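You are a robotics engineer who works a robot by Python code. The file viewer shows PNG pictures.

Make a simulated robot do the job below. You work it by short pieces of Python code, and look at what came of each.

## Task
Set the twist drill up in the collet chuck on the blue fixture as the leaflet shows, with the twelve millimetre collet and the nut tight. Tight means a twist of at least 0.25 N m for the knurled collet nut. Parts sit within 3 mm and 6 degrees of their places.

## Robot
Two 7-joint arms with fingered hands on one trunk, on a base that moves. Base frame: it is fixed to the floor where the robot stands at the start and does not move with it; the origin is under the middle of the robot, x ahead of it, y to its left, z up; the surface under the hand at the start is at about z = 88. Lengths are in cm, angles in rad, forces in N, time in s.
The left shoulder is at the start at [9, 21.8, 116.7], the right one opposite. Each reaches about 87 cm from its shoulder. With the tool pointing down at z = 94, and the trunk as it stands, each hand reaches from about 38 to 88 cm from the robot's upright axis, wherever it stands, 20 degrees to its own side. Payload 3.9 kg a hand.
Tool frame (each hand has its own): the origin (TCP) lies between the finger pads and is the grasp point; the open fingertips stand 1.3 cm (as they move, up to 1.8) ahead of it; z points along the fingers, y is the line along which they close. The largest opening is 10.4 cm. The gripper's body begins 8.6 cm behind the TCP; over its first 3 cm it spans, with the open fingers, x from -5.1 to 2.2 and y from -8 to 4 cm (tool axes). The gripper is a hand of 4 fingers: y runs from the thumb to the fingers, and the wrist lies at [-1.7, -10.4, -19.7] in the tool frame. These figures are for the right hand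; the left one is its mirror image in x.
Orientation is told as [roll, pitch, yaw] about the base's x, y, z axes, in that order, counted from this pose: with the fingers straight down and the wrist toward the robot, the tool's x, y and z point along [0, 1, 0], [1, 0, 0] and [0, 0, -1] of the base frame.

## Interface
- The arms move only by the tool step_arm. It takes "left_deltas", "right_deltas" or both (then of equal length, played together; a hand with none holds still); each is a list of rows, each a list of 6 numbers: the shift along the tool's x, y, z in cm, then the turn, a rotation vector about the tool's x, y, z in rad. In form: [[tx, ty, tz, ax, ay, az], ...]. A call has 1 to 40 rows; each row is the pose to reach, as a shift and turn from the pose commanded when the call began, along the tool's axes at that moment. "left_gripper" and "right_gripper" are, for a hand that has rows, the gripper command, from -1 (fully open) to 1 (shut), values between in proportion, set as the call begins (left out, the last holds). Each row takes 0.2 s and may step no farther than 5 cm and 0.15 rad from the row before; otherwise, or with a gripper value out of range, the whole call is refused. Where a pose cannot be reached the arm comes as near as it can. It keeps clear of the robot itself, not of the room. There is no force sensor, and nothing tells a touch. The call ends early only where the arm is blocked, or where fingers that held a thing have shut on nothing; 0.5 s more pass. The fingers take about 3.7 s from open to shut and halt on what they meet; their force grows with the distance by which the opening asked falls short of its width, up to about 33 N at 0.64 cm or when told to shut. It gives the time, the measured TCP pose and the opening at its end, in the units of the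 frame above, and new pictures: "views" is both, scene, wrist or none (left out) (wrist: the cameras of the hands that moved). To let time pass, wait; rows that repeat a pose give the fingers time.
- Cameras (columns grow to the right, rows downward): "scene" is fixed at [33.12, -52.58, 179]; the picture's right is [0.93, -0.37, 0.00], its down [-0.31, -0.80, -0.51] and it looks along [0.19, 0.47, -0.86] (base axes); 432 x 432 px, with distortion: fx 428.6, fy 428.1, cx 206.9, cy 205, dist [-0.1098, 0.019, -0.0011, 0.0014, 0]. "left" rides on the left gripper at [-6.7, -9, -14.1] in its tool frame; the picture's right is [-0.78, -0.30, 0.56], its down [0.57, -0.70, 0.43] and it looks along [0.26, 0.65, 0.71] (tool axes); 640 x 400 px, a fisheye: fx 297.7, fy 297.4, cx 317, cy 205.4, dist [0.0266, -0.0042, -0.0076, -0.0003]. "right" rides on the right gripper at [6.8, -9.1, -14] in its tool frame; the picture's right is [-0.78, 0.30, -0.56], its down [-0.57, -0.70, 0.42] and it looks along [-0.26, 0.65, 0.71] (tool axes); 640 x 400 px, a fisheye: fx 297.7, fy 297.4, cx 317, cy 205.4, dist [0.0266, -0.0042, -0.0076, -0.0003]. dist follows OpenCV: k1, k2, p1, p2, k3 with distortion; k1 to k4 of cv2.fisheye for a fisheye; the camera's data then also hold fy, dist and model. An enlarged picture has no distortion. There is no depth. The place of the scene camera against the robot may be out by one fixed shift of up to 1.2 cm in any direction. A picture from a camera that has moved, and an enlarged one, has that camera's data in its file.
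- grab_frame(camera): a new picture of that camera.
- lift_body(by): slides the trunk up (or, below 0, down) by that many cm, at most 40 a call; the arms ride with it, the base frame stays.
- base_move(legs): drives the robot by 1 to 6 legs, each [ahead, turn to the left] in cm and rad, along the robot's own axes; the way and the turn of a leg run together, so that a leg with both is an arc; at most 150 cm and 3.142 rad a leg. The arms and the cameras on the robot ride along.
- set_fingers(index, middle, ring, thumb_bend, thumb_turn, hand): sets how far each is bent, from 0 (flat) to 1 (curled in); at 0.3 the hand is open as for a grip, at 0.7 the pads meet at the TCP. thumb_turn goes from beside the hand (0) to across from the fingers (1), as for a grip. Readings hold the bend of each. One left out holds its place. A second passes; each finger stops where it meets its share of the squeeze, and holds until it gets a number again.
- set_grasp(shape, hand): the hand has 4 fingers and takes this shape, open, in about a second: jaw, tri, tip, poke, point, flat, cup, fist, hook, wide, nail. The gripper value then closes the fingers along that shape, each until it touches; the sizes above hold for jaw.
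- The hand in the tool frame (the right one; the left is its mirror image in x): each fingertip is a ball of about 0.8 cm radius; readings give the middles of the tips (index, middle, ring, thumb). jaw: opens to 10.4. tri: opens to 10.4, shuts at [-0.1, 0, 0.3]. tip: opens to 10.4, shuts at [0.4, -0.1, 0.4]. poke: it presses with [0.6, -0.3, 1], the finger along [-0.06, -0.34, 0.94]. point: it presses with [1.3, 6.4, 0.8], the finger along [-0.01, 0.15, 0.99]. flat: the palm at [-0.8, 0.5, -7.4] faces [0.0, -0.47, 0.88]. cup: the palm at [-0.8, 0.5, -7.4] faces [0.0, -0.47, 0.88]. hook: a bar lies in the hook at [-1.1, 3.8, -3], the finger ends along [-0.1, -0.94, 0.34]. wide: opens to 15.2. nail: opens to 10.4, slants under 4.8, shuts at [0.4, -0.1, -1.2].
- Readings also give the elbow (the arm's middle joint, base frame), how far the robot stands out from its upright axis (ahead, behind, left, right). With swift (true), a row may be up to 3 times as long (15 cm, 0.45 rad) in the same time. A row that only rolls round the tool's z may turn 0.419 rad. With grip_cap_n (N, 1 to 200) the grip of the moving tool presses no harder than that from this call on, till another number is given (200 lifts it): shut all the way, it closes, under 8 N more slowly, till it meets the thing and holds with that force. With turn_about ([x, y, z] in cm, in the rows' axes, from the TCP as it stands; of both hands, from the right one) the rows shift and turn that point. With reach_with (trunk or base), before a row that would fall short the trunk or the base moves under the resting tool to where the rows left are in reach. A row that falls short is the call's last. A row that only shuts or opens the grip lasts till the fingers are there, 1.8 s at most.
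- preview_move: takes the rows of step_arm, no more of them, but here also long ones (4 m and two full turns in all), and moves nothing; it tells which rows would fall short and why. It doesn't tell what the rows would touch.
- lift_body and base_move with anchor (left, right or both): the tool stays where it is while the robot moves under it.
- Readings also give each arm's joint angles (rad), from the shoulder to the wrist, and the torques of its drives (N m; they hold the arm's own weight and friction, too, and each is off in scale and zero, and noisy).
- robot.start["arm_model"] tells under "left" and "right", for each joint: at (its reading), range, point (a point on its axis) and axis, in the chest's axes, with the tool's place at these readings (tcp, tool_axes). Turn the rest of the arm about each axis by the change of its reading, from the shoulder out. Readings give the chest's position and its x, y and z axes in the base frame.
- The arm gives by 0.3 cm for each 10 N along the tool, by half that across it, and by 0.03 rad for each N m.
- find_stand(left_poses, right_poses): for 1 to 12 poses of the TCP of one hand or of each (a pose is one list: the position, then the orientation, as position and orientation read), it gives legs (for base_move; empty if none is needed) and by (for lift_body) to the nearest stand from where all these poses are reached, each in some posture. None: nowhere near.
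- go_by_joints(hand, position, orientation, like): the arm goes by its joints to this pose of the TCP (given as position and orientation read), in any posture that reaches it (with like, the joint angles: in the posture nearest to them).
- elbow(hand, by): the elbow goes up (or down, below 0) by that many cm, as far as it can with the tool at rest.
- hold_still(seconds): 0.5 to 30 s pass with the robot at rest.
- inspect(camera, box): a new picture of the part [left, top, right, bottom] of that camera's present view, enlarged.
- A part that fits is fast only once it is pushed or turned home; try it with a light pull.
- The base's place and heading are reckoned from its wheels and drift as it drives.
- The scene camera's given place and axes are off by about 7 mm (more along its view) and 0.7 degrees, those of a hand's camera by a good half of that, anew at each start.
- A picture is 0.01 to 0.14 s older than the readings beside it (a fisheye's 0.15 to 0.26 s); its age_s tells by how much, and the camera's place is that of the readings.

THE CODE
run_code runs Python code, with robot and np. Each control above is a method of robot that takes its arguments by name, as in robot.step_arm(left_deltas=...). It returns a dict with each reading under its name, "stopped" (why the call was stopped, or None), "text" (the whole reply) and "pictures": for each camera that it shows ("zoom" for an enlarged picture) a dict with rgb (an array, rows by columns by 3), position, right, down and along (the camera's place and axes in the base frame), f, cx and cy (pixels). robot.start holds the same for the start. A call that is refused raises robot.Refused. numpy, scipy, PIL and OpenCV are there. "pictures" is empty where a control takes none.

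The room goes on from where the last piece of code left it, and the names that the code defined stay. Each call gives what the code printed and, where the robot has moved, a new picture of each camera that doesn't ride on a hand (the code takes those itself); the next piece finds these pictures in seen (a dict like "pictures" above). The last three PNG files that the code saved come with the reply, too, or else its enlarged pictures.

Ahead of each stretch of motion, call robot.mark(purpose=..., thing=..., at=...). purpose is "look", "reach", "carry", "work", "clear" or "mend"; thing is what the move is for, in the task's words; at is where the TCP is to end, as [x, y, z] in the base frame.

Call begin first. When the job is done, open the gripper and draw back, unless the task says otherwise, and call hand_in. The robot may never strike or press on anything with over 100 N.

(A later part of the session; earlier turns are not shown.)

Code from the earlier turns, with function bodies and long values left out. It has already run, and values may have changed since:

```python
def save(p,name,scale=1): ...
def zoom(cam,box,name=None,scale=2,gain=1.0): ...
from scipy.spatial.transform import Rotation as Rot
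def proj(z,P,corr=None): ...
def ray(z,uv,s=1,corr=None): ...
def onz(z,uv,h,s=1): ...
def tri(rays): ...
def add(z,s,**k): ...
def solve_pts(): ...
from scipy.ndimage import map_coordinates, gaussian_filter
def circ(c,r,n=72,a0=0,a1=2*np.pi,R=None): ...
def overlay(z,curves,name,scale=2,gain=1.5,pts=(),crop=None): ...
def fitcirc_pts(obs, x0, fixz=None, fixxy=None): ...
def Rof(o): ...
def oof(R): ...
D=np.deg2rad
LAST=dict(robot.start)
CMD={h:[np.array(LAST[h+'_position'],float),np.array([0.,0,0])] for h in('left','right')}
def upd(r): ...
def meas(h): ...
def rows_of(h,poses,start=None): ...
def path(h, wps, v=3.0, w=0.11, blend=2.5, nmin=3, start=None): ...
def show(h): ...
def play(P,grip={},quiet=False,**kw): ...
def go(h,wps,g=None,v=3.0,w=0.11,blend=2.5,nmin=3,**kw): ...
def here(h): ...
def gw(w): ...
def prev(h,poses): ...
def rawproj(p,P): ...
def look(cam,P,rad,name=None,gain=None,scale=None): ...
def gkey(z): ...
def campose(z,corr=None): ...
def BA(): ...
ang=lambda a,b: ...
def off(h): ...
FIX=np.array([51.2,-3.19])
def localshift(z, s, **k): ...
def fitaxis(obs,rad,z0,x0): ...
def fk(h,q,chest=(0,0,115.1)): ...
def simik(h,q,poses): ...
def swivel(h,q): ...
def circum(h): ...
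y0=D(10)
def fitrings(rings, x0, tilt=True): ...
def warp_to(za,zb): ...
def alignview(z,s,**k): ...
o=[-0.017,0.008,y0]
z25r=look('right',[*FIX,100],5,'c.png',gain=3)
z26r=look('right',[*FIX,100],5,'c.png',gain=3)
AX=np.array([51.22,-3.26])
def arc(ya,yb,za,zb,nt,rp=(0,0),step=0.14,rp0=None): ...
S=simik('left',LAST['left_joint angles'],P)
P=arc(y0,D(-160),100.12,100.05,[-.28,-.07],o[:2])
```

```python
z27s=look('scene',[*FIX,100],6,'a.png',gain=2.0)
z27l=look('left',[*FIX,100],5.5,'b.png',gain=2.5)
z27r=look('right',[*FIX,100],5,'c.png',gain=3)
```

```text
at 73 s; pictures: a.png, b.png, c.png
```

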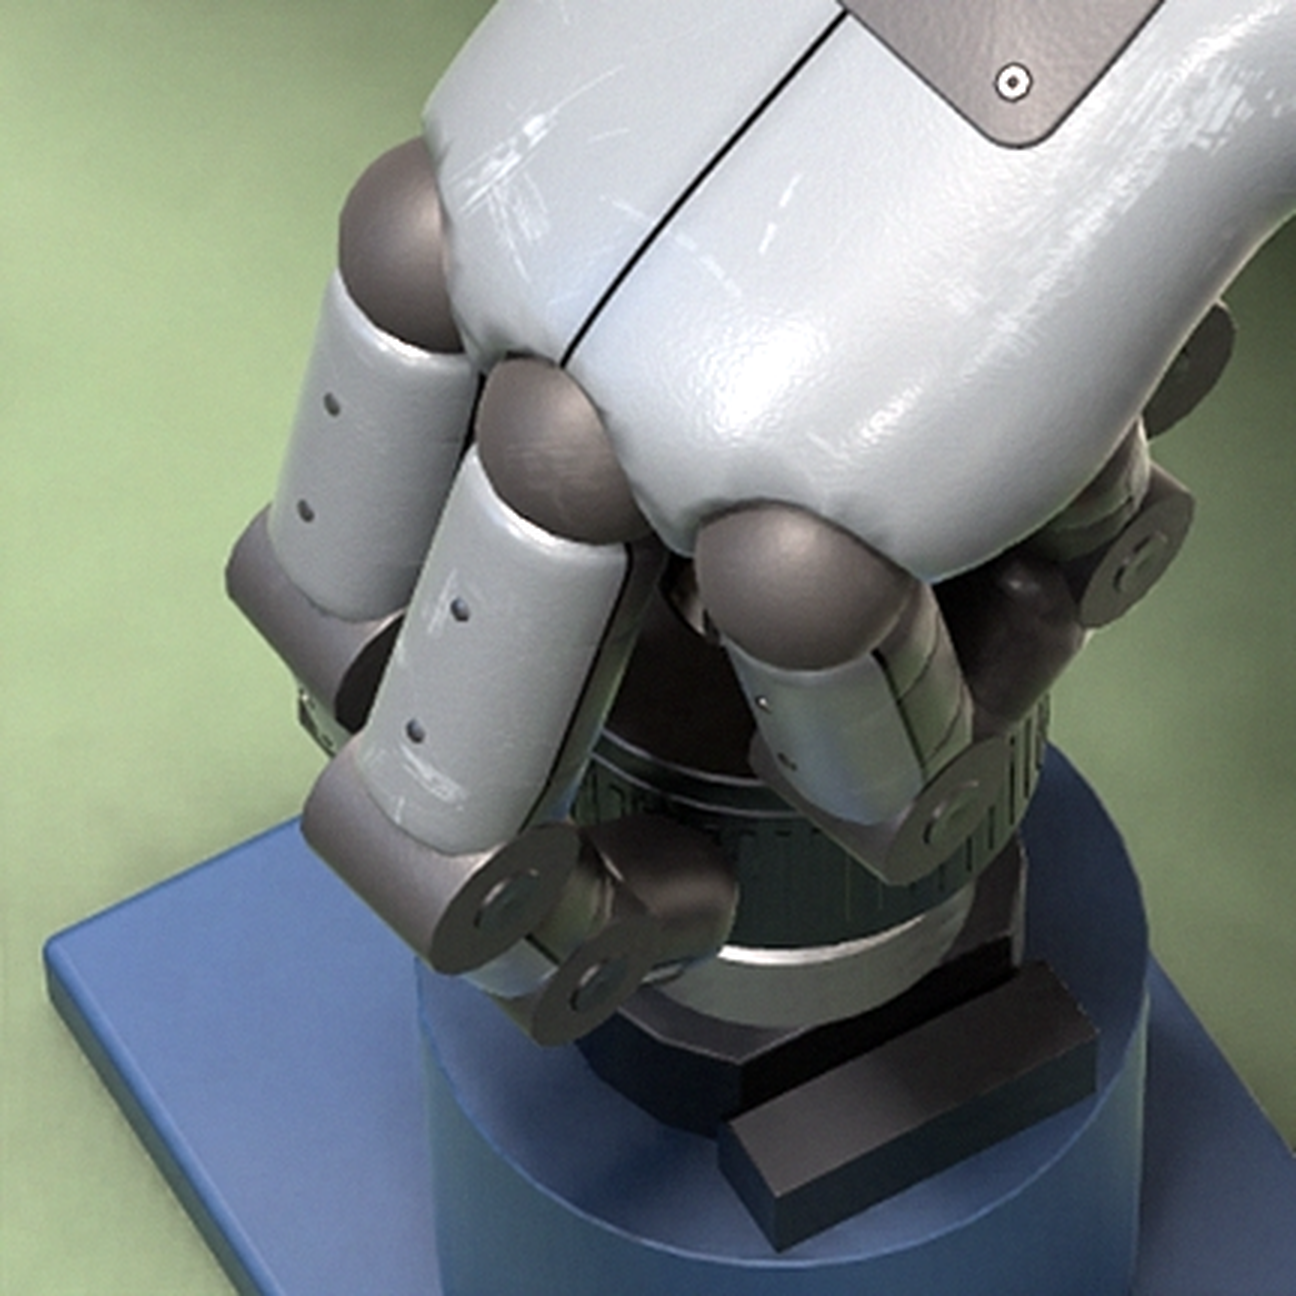

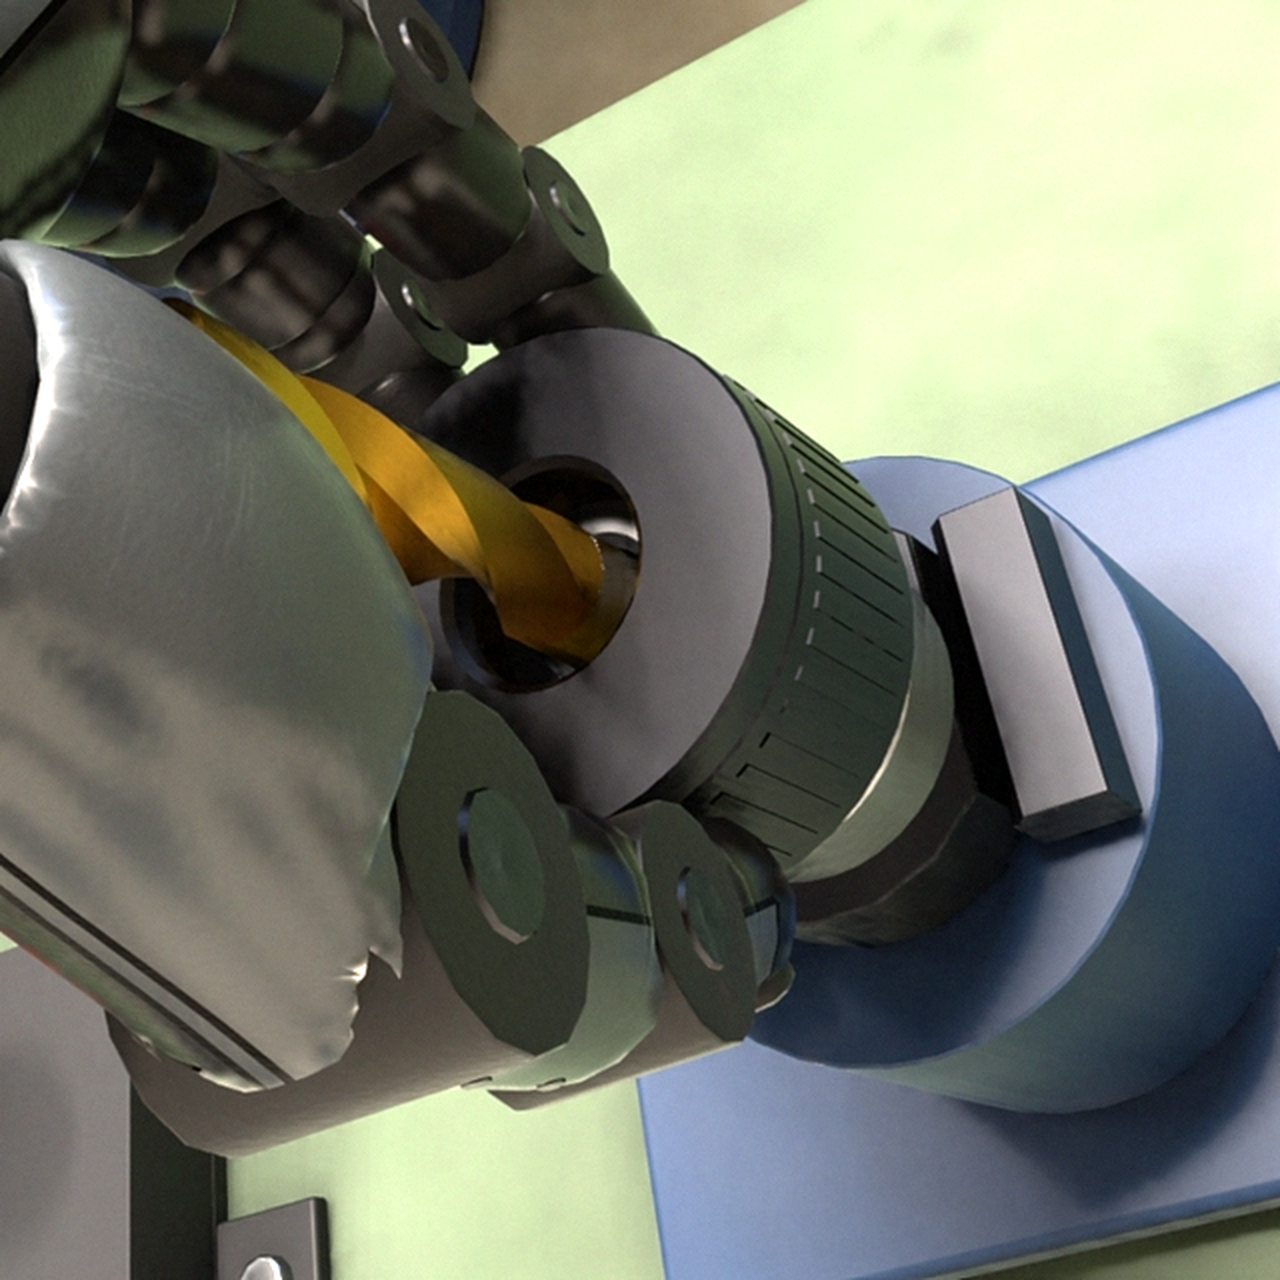

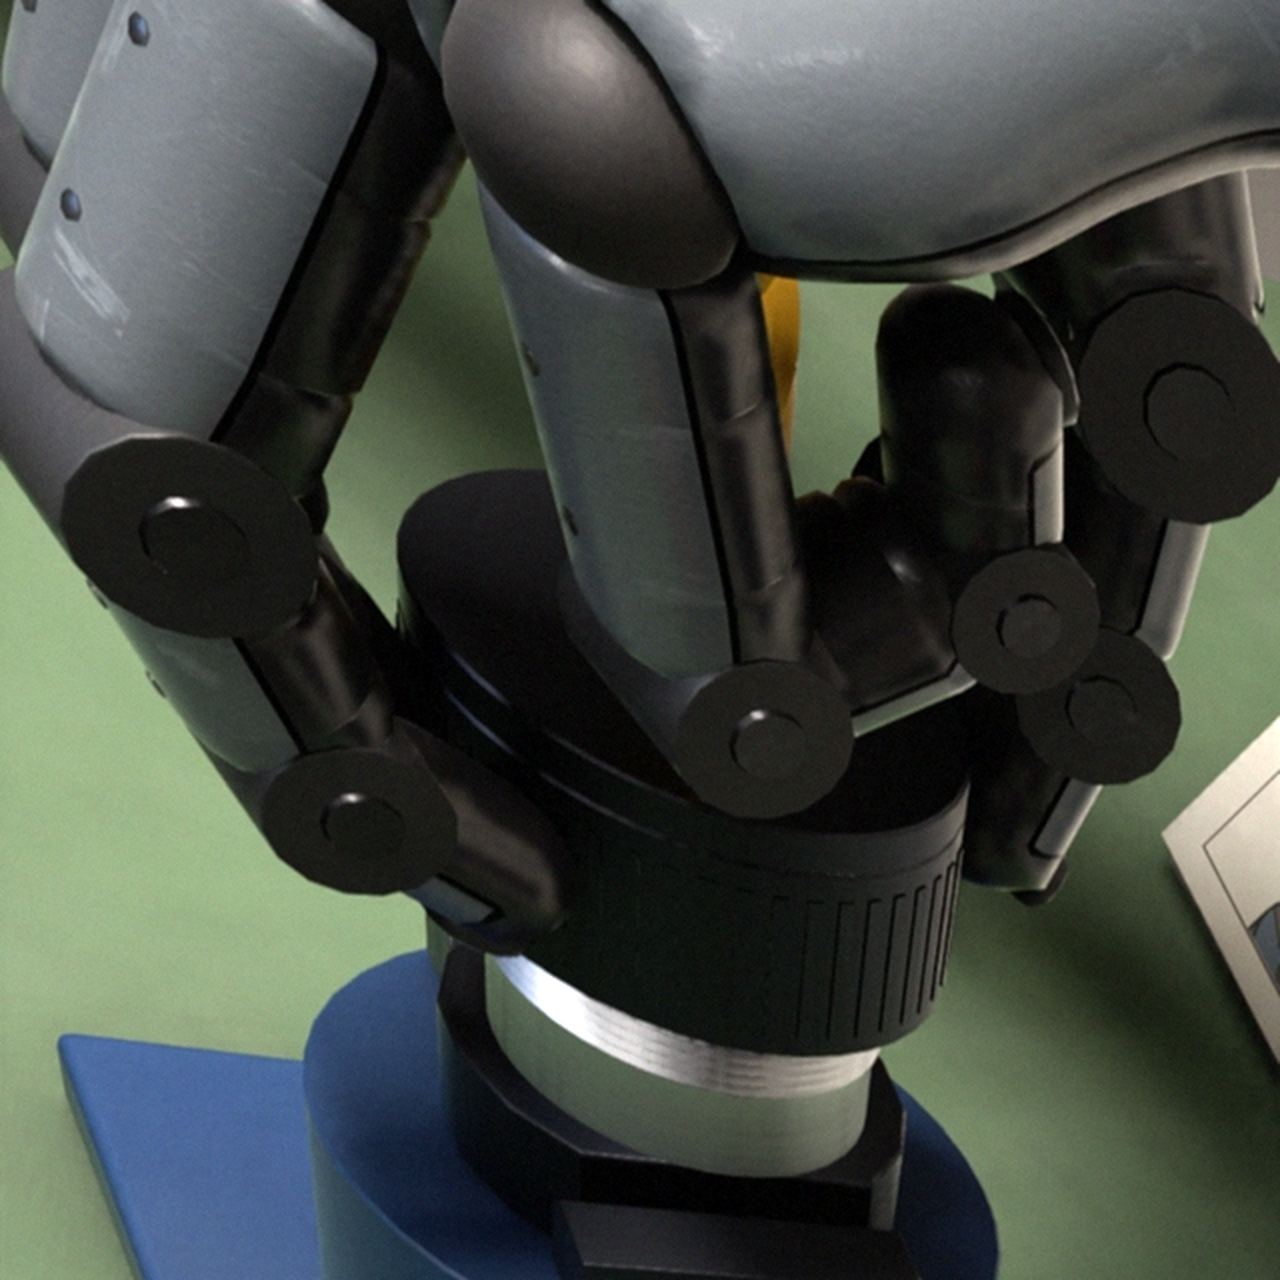

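```python
def nutz(z,plot=False):
    p,R=campose(z); c=np.array([51.19,-3.17]); a0=np.arctan2(*(p[:2]-c)[::-1]); g=gaussian_filter(z['rgb'].astype(float).mean(2),0.8); out=[]
    for da in np.linspace(-.12,.2,9):
        u=np.array([np.cos(a0+da),np.sin(a0+da)])
        def edge(r,z0,z1,sign):
            zs=np.arange(z0,z1,0.005); uv=proj(z,np.c_[np.tile(c+r*u,(len(zs),1)),zs]); v=np.log(map_coordinates(g,uv.T[::-1],order=3)+10); return zs[np.argmax(sign*np.gradient(v))]
        out.append((edge(2.5,96.9,98.9,-1),edge(1.8,95.2,96.0,1)))
    out=np.array(out); return round(float(np.median(out[:,0]-out[:,1])),3)
print([nutz(z) for z in (z25r,z26r,z27r)])
def rows_of(h,poses,start=None):
    p0,o0=start or CMD[h]; Rs=Rof(o0); out=[]; last=np.zeros(3)
    for q in poses:
        v=Rot.from_matrix(Rs.T@Rof(q[3:6])).as_rotvec(); n=np.linalg.norm(v)
        if n>2:
            v2=v*(n-2*np.pi)/n
            if np.linalg.norm(v2-last)<np.linalg.norm(v-last): v=v2
        last=v; out.append(list(map(float,np.r_[Rs.T@(np.array(q[:3])-p0),v])))
    return out
AX=np.array([51.26,-3.30]); YA,YE=D(22),D(-155)
def roll(yb,zb,step):
    # first two rows take up any small shift, the rest only roll
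    h0=here('left'); ya=h0[5]; sg=np.sign(yb-ya); L=abs(yb-ya)
    head=[.06,.13]; tail=[.13,.05]; n=int(np.ceil((L-.37)/step)); ys=ya+sg*np.cumsum(head+[(L-.37)/n]*n+tail)
    tg=np.r_[AX,zb,0,0]
    return np.array([np.r_[h0[:5]+(tg-h0[:5])*min(1,(i+1)/2),y] for i,y in enumerate(ys)])
robot.mark(purpose='work',thing='knurled collet nut',at=[51.26,-3.3,100.25])
play({'left':[here('left')]},{'left':gw(5.9)})
P=roll(YA,100.3,0.148); print(prev('left',P).split('\n')[0])
play({'left':P})
z28r=look('right',[*FIX,100],5,'c.png',gain=3); print(nutz(z28r))
z28s=look('scene',[*FIX,100],6,'a.png',gain=2.0)
```

```text
[2.575, 2.55, 2.49]
left pos [51.25, -3.6, 100.03] ori [-0.018, 0.006, -2.793] cmd [ 51.25   -3.547 100.05 ] [-0.017  0.008 -2.793] w 5.78 t 74.3
  tips [[-0.99, 3.67, 0.46], [1.2, 3.67, 0.33], [3.05, -0.79, -5.57], [0.01, -3.85, 0.33]] bend [0.47, 0.48, 0.96, 0.48, 1.0]
  q [1.477, 0.457, -1.011, 1.257, 2.11, -1.859, -1.553] tau [21.26, 3.3, 7.69, -1.08, 0.19, 0.06, 0.06] elbow [37.79, 23.76, 116.16] chest [0.03, 0.01, 114.96]
every row is in reach
left pos [50.96, -3.17, 100.34] ori [0.004, 0.001, 0.383] cmd [ 51.26  -3.3  100.3 ] [0.    0.    0.384] w 5.79 t 79.4
  tips [[-0.99, 3.67, 0.46], [1.2, 3.67, 0.33], [2.99, -0.69, -5.39], [0.01, -3.85, 0.33]] bend [0.47, 0.48, 0.95, 0.48, 1.0]
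  q [1.557, 0.681, -1.332, 2.07, 1.068, -1.799, 2.039] tau [16.92, 2.33, 8.43, -3.0, -1.24, -0.06, 0.03] elbow [37.02, 29.45, 119.71] chest [0.01, 0.02, 114.97]
2.48
at 79 s; pictures: scene, c.png, a.png
```

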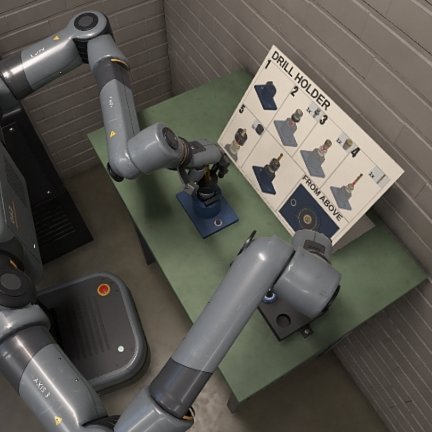

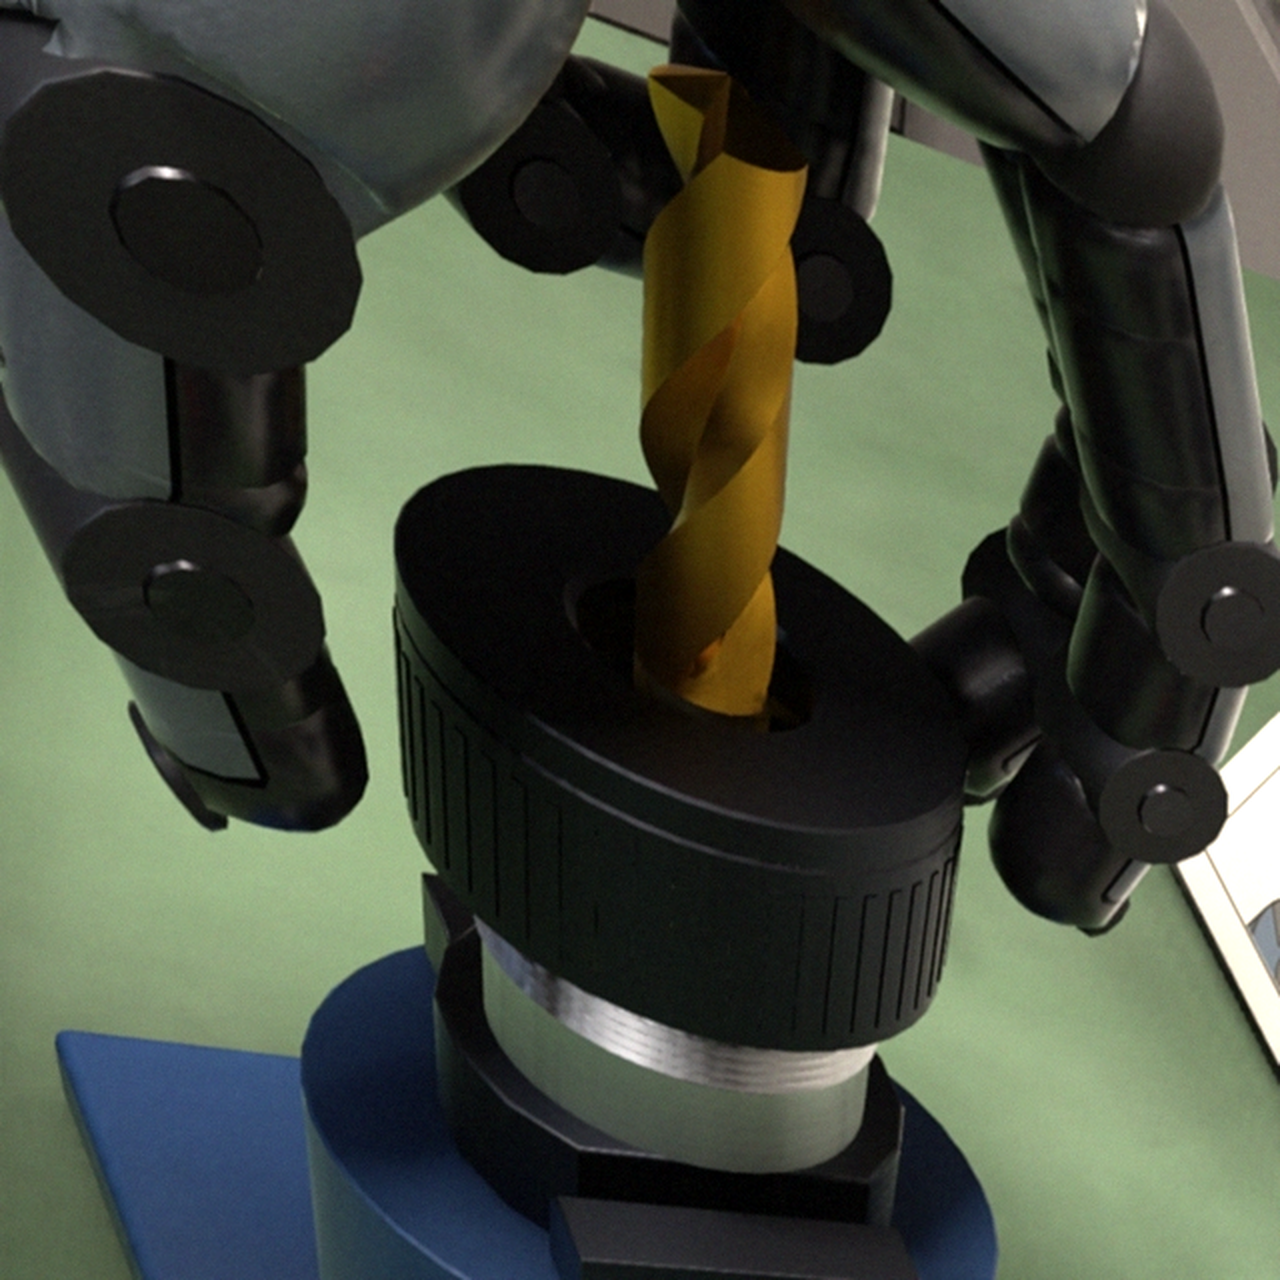

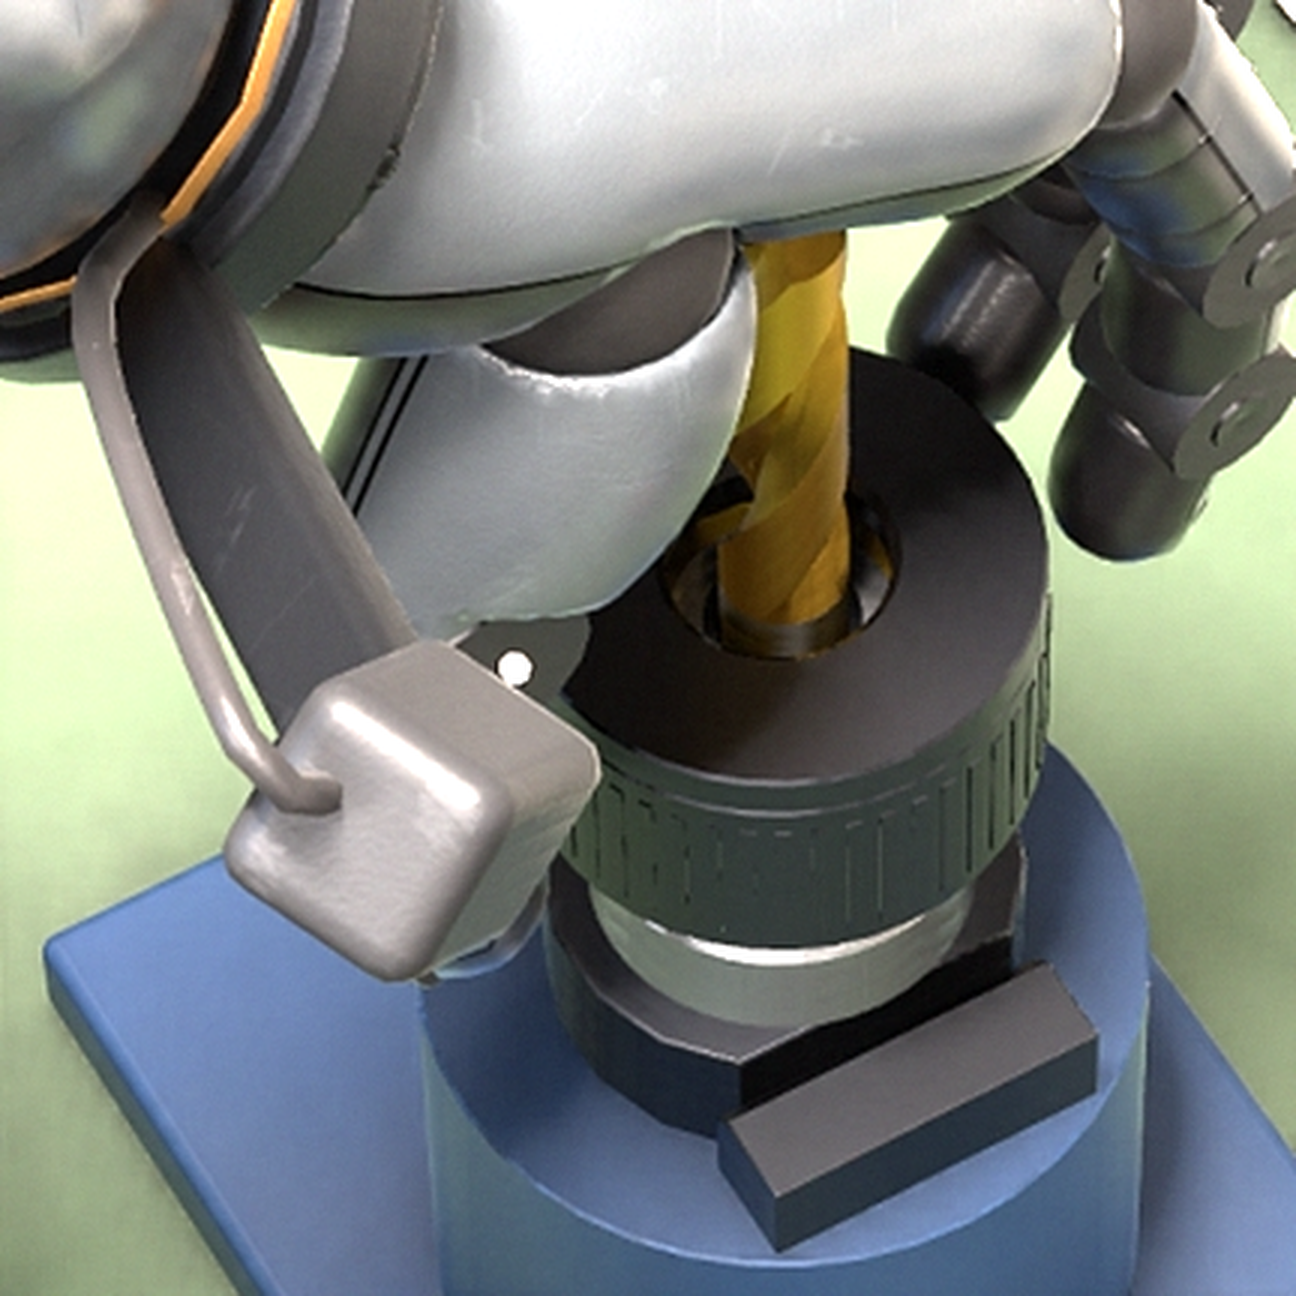

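```python
AXM=np.array([51.2,-3.2]); AX=np.array([51.24,-3.24]); LOG=[]
def stroke(ye=YE,cap=20,step=0.14,dz=0.12,quiet=True):
    play({'left':[here('left')]},{'left':1},grip_cap_n=cap,quiet=quiet)
    p,R=meas('left'); nt=(R.T@np.r_[AXM-p[:2],0])[:2]; h0=here('left'); globals()['NT']=nt
    za=look('left',[*FIX,100],5.5,None)
    P=arc(h0[5],ye,h0[2]-0.05,h0[2]-dz,nt,step=step)
    robot.mark(purpose='work',thing='knurled collet nut',at=[float(v) for v in P[-1][:3]])
    r=play({'left':P},quiet=quiet)
    zr=look('right',[*FIX,100],5,'c.png',gain=3); zb=look('left',[*FIX,100],5.5,'b.png',gain=2.5); n=nutz(zr)
    LOG.append(dict(n=n,za=za,zb=zb,zr=zr,last=dict(LAST),cmd=here('left')))
    print('stroke',len(LOG)+1,'nutz',n,'nt',nt,'off',off('left'),'w',LAST['left_width'],'tau',LAST['left_joint torques'],'tips',LAST['left_fingertips'],r['stopped'])
    return r,n
def back(z,ya=YA):
    play({'left':[here('left')]},{'left':gw(5.9)},quiet=True)
    h0=here('left'); P=arc(h0[5],ya,z,z,[0,0],step=0.148)
    k=np.linspace(0,1,len(P))[:,None]; P[:,:2]+=k*np.array([0.17,-0.07]); P[0,:3]=(P[0,:3]+h0[:3])/2
    robot.mark(purpose='reach',thing='knurled collet nut',at=[float(v) for v in P[-1][:3]])
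    r=play({'left':P},quiet=True); print('   back',LAST['left_position'],LAST['left_orientation'],LAST['left_joint angles'],r['stopped'])
    return r
r,n=stroke()
```

```text
stroke 2 nutz 2.43 nt [-0.08   0.172] off [-0.16  -0.02   0.17  -0.004 -0.004  0.002] w 3.99 tau [21.22, 3.17, 7.7, -1.71, -0.02, 0.06, 0.0] tips [[-0.91, 2.88, 0.36], [1.05, 2.94, 0.41], [3.12, -0.51, -6.34], [0.02, -2.92, 0.35]] None
at 86 s; pictures: scene, c.png, b.png
```

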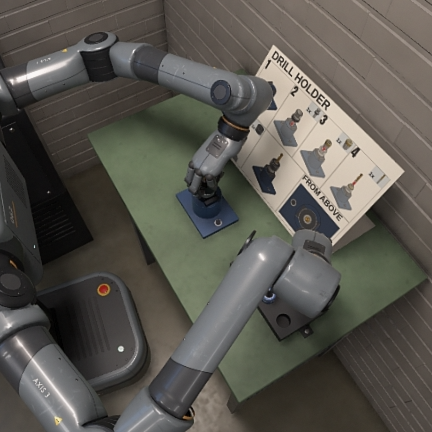

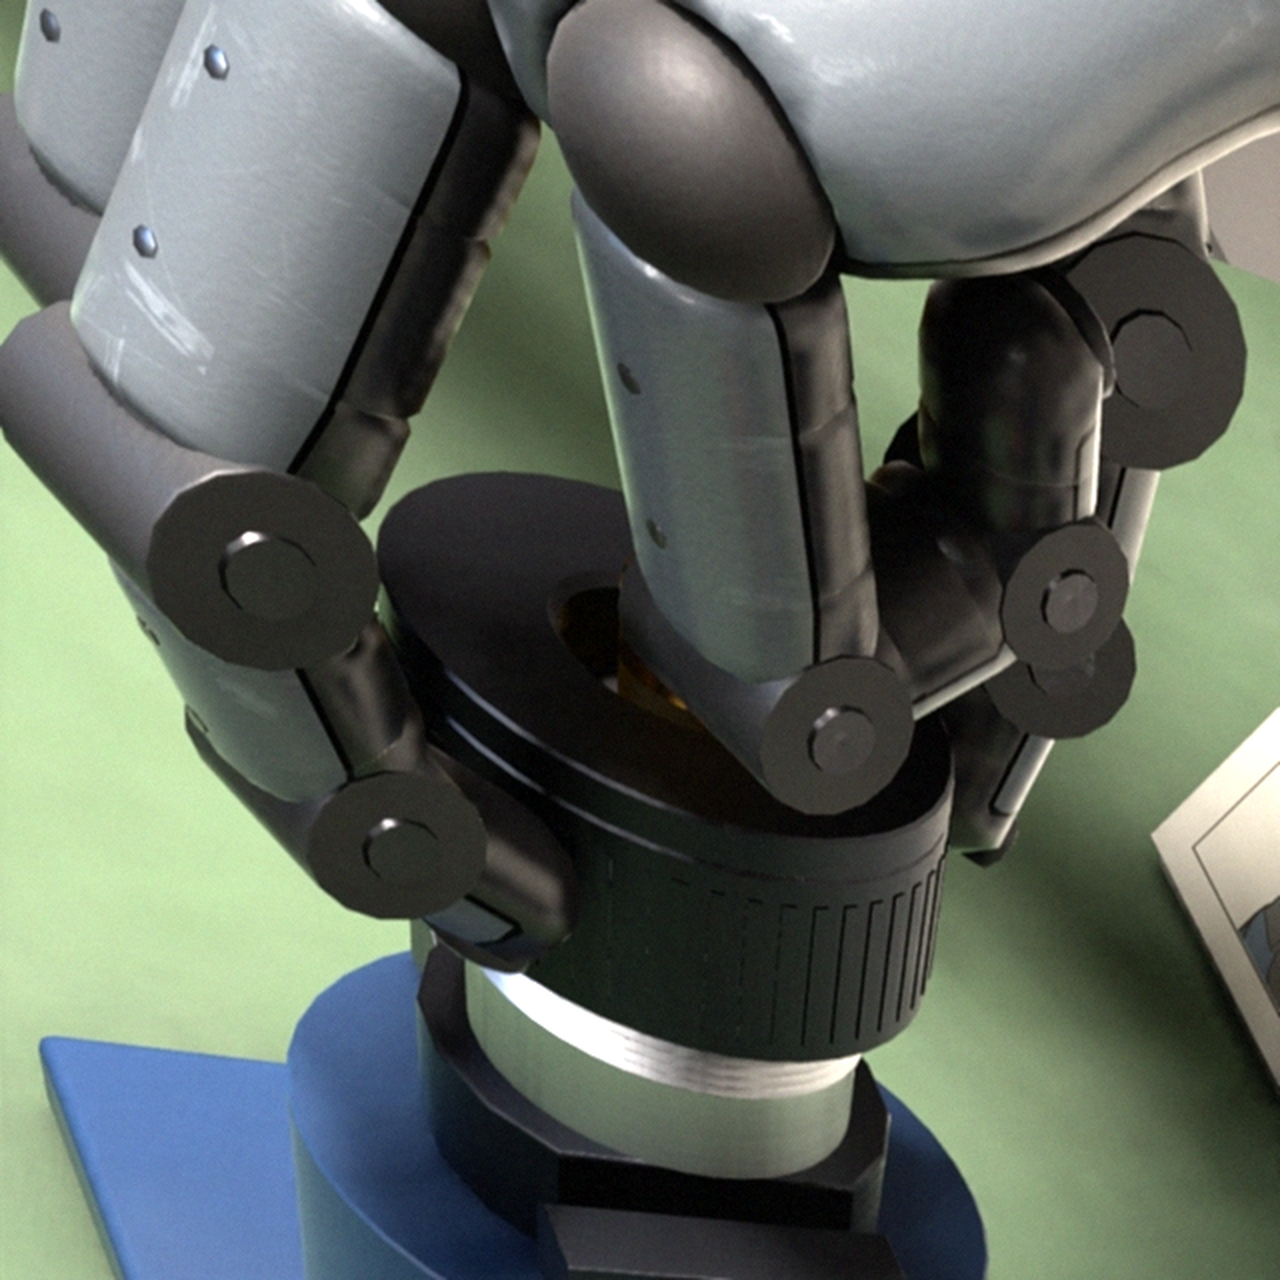

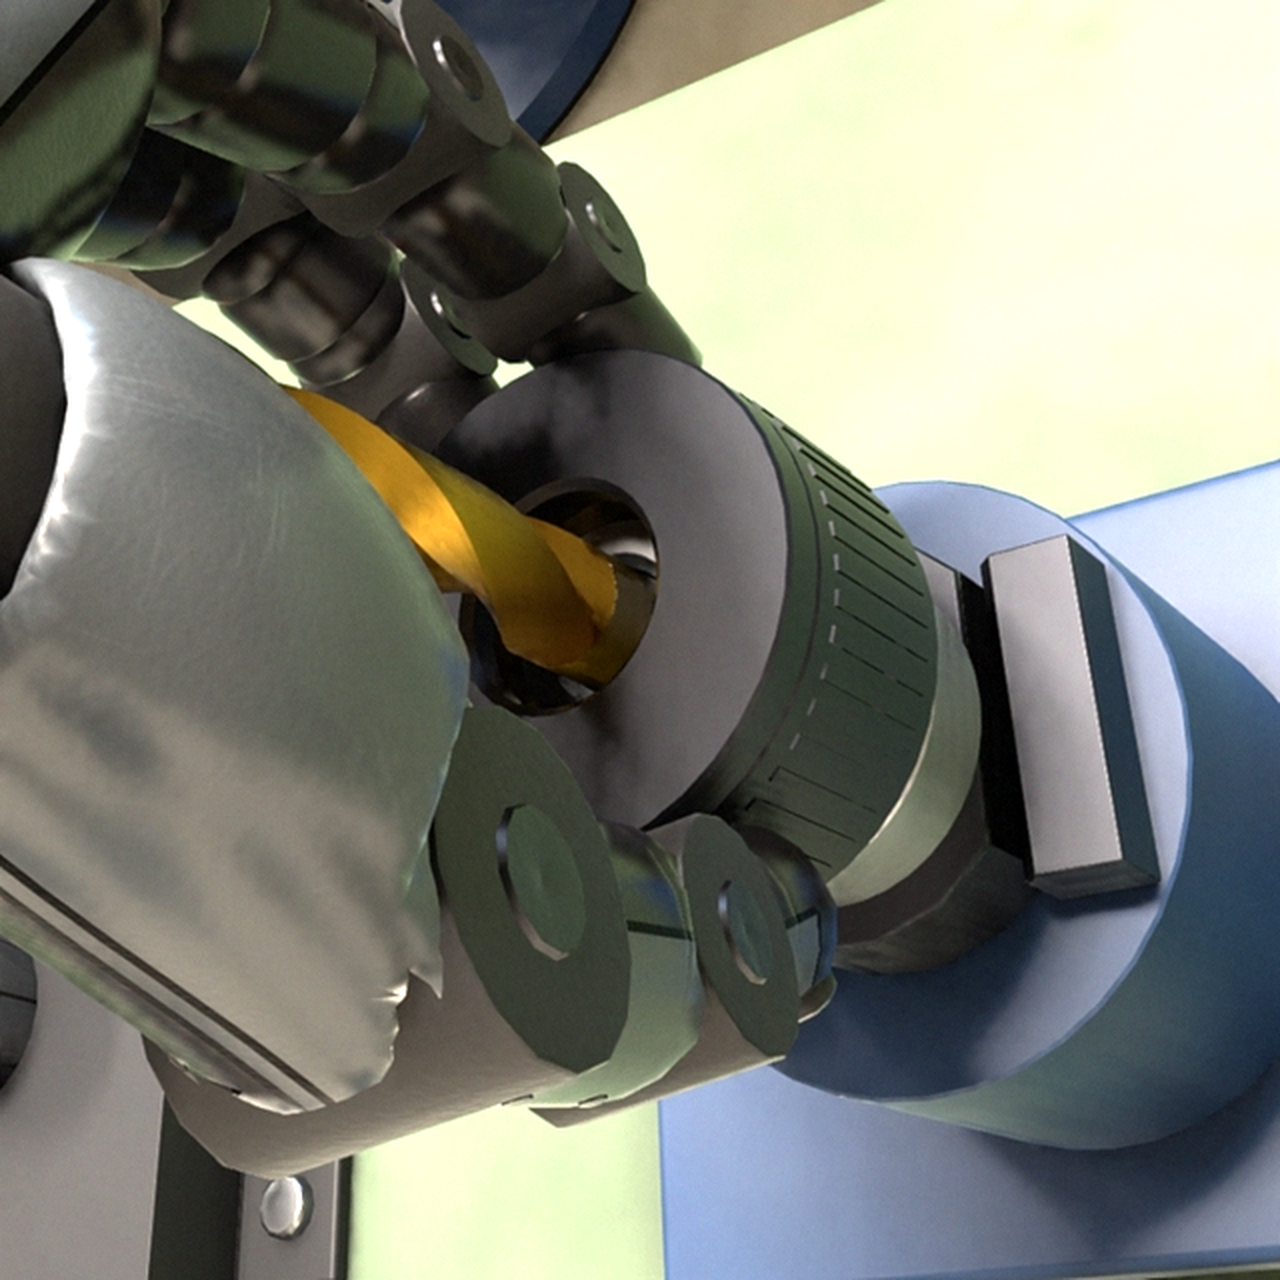

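```python
def cycles(k):
    for i in range(k):
        n0=LOG[-1]['n']; zt=max(99.75,100.3-(2.48-n0)) if 1.4<n0<2.6 else here('left')[2]
        r=back(zt)
        if r['stopped'] or np.linalg.norm(np.array(LAST['left_position'][:2])-AXM)>0.45: break
        r,n=stroke()
        if r['stopped'] or off('left')[5]>0.009 or n>n0-0.025: print('halt'); break
cycles(3)
```

```text
back [51.44, -3.24, 100.34] [-0.001, -0.002, 0.386] [1.597, 0.696, -1.377, 2.072, 1.087, -1.752, 2.058] None
stroke 3 nutz 2.35 nt [ 0.141 -0.245] off [ 0.062  0.105 -0.04   0.001  0.001  0.   ] w 3.84 tau [21.52, 3.32, 8.71, -0.92, 0.6, -0.01, 0.14] tips [[-0.91, 2.57, 0.42], [1.01, 2.56, 0.4], [3.04, -0.47, -6.42], [-0.08, -3.2, 0.29]] None
   back [51.27, -3.26, 100.34] [-0.005, 0.001, 0.385] [1.634, 0.707, -1.407, 2.075, 1.114, -1.723, 2.072] None
stroke 4 nutz 2.28 nt [ 0.076 -0.056] off [-0.107  0.025  0.14   0.003 -0.005 -0.001] w 3.94 tau [20.85, 3.39, 7.53, -1.85, 0.09, -0.39, 0.08] tips [[-0.87, 2.73, 0.35], [1.16, 2.75, 0.36], [3.09, -0.39, -6.39], [0.0, -3.18, 0.36]] None
   back [51.3, -3.38, 100.24] [0.001, -0.002, 0.386] [1.667, 0.71, -1.435, 2.073, 1.134, -1.703, 2.082] None
stroke 5 nutz 2.2 nt [0.202 0.006] off [-0.24  -0.086  0.03   0.002 -0.004  0.002] w 3.85 tau [19.85, 2.99, 6.48, -1.8, 0.25, -0.77, 0.14] tips [[-0.99, 2.74, 0.39], [1.1, 2.63, 0.38], [3.03, -0.4, -6.45], [-0.05, -3.09, 0.26]] None
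at 126 s; pictures: scene, c.png, b.png
```

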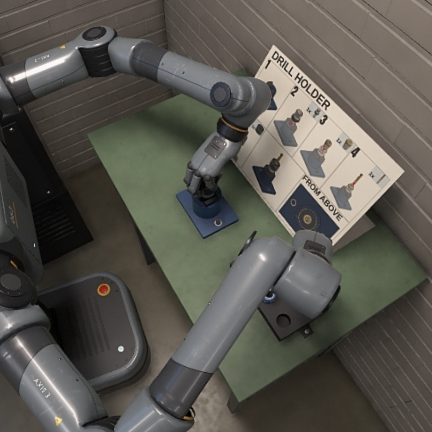

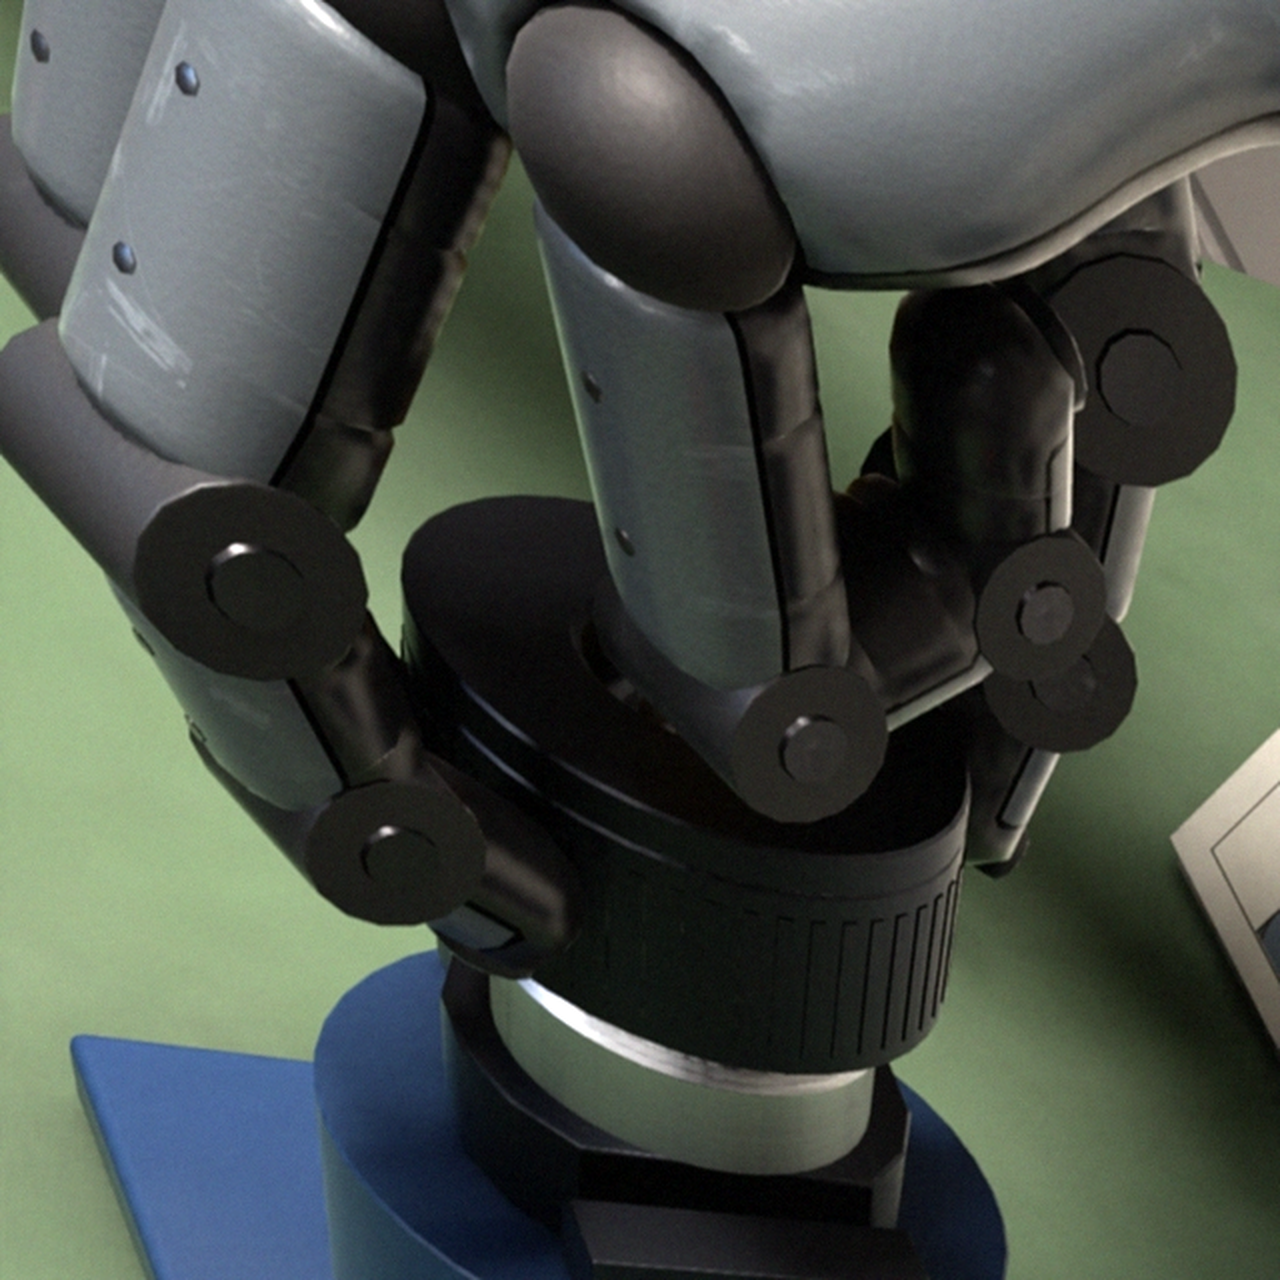

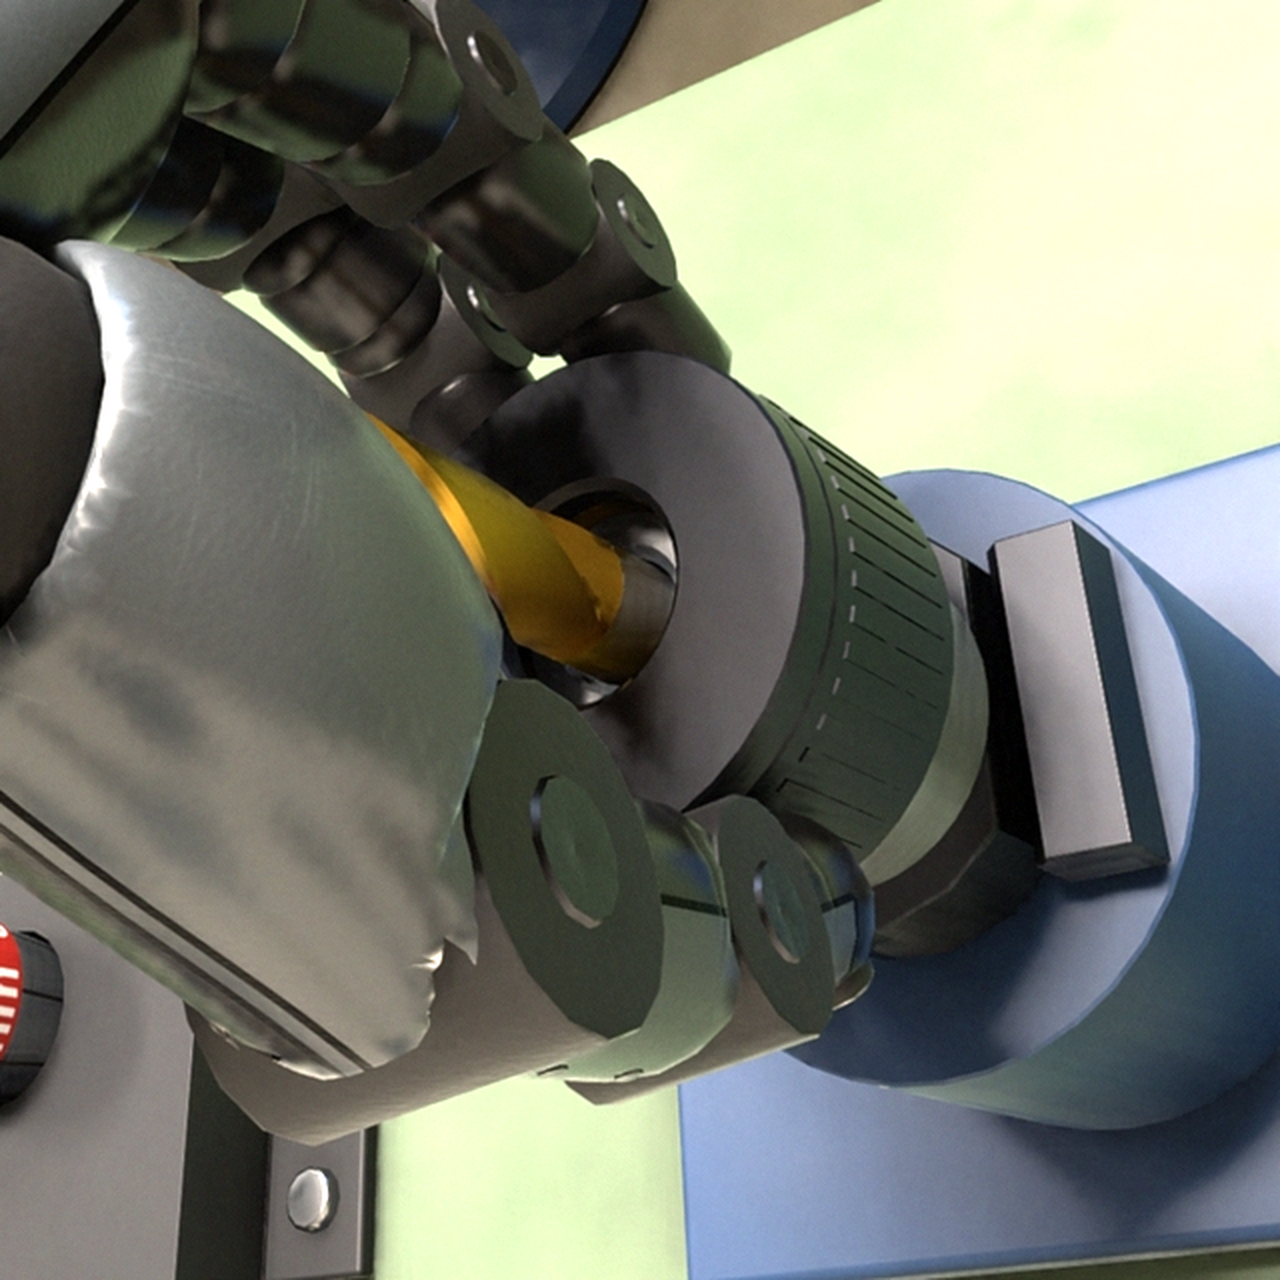

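```python
mids=[(l['za']['tool'][0]+l['zb']['tool'][0])/2 for l in LOG]; print(np.array(mids))
AXM=np.mean(mids,0)[:2]; AX=AXM+np.array([0.05,-0.02]); print(AXM)
cycles(2)
```

```text
[[ 51.14   -3.225 100.32 ]
 [ 51.25   -3.175 100.2  ]
 [ 51.165  -3.21  100.245]
 [ 51.095  -3.265 100.105]]
[51.163 -3.219]
   back [51.4, -3.32, 100.13] [-0.003, 0.002, 0.387] [1.714, 0.721, -1.484, 2.079, 1.162, -1.658, 2.105] None
stroke 6 nutz 2.125 nt [ 0.062 -0.123] off [ 0.055 -0.056  0.01   0.006 -0.001  0.003] w 3.94 tau [21.33, 2.32, 7.92, -1.6, 0.57, -0.39, 0.09] tips [[-0.95, 2.74, 0.43], [1.1, 2.69, 0.38], [3.04, -0.46, -6.37], [0.12, -3.08, 0.32]] None
   back [51.31, -3.08, 99.9] [0.001, -0.001, 0.386] [1.763, 0.728, -1.527, 2.084, 1.19, -1.621, 2.117] None
stroke 7 nutz 2.055 nt [ 0.114 -0.145] off [ 0.017 -0.073  0.155  0.005 -0.002  0.002] w 3.91 tau [21.41, 2.59, 8.27, -1.3, 1.14, -0.44, 0.2] tips [[-0.94, 2.69, 0.49], [1.11, 2.71, 0.41], [2.97, -0.38, -6.39], [-0.04, -3.02, 0.33]] None
at 153 s; pictures: scene, c.png, b.png
```

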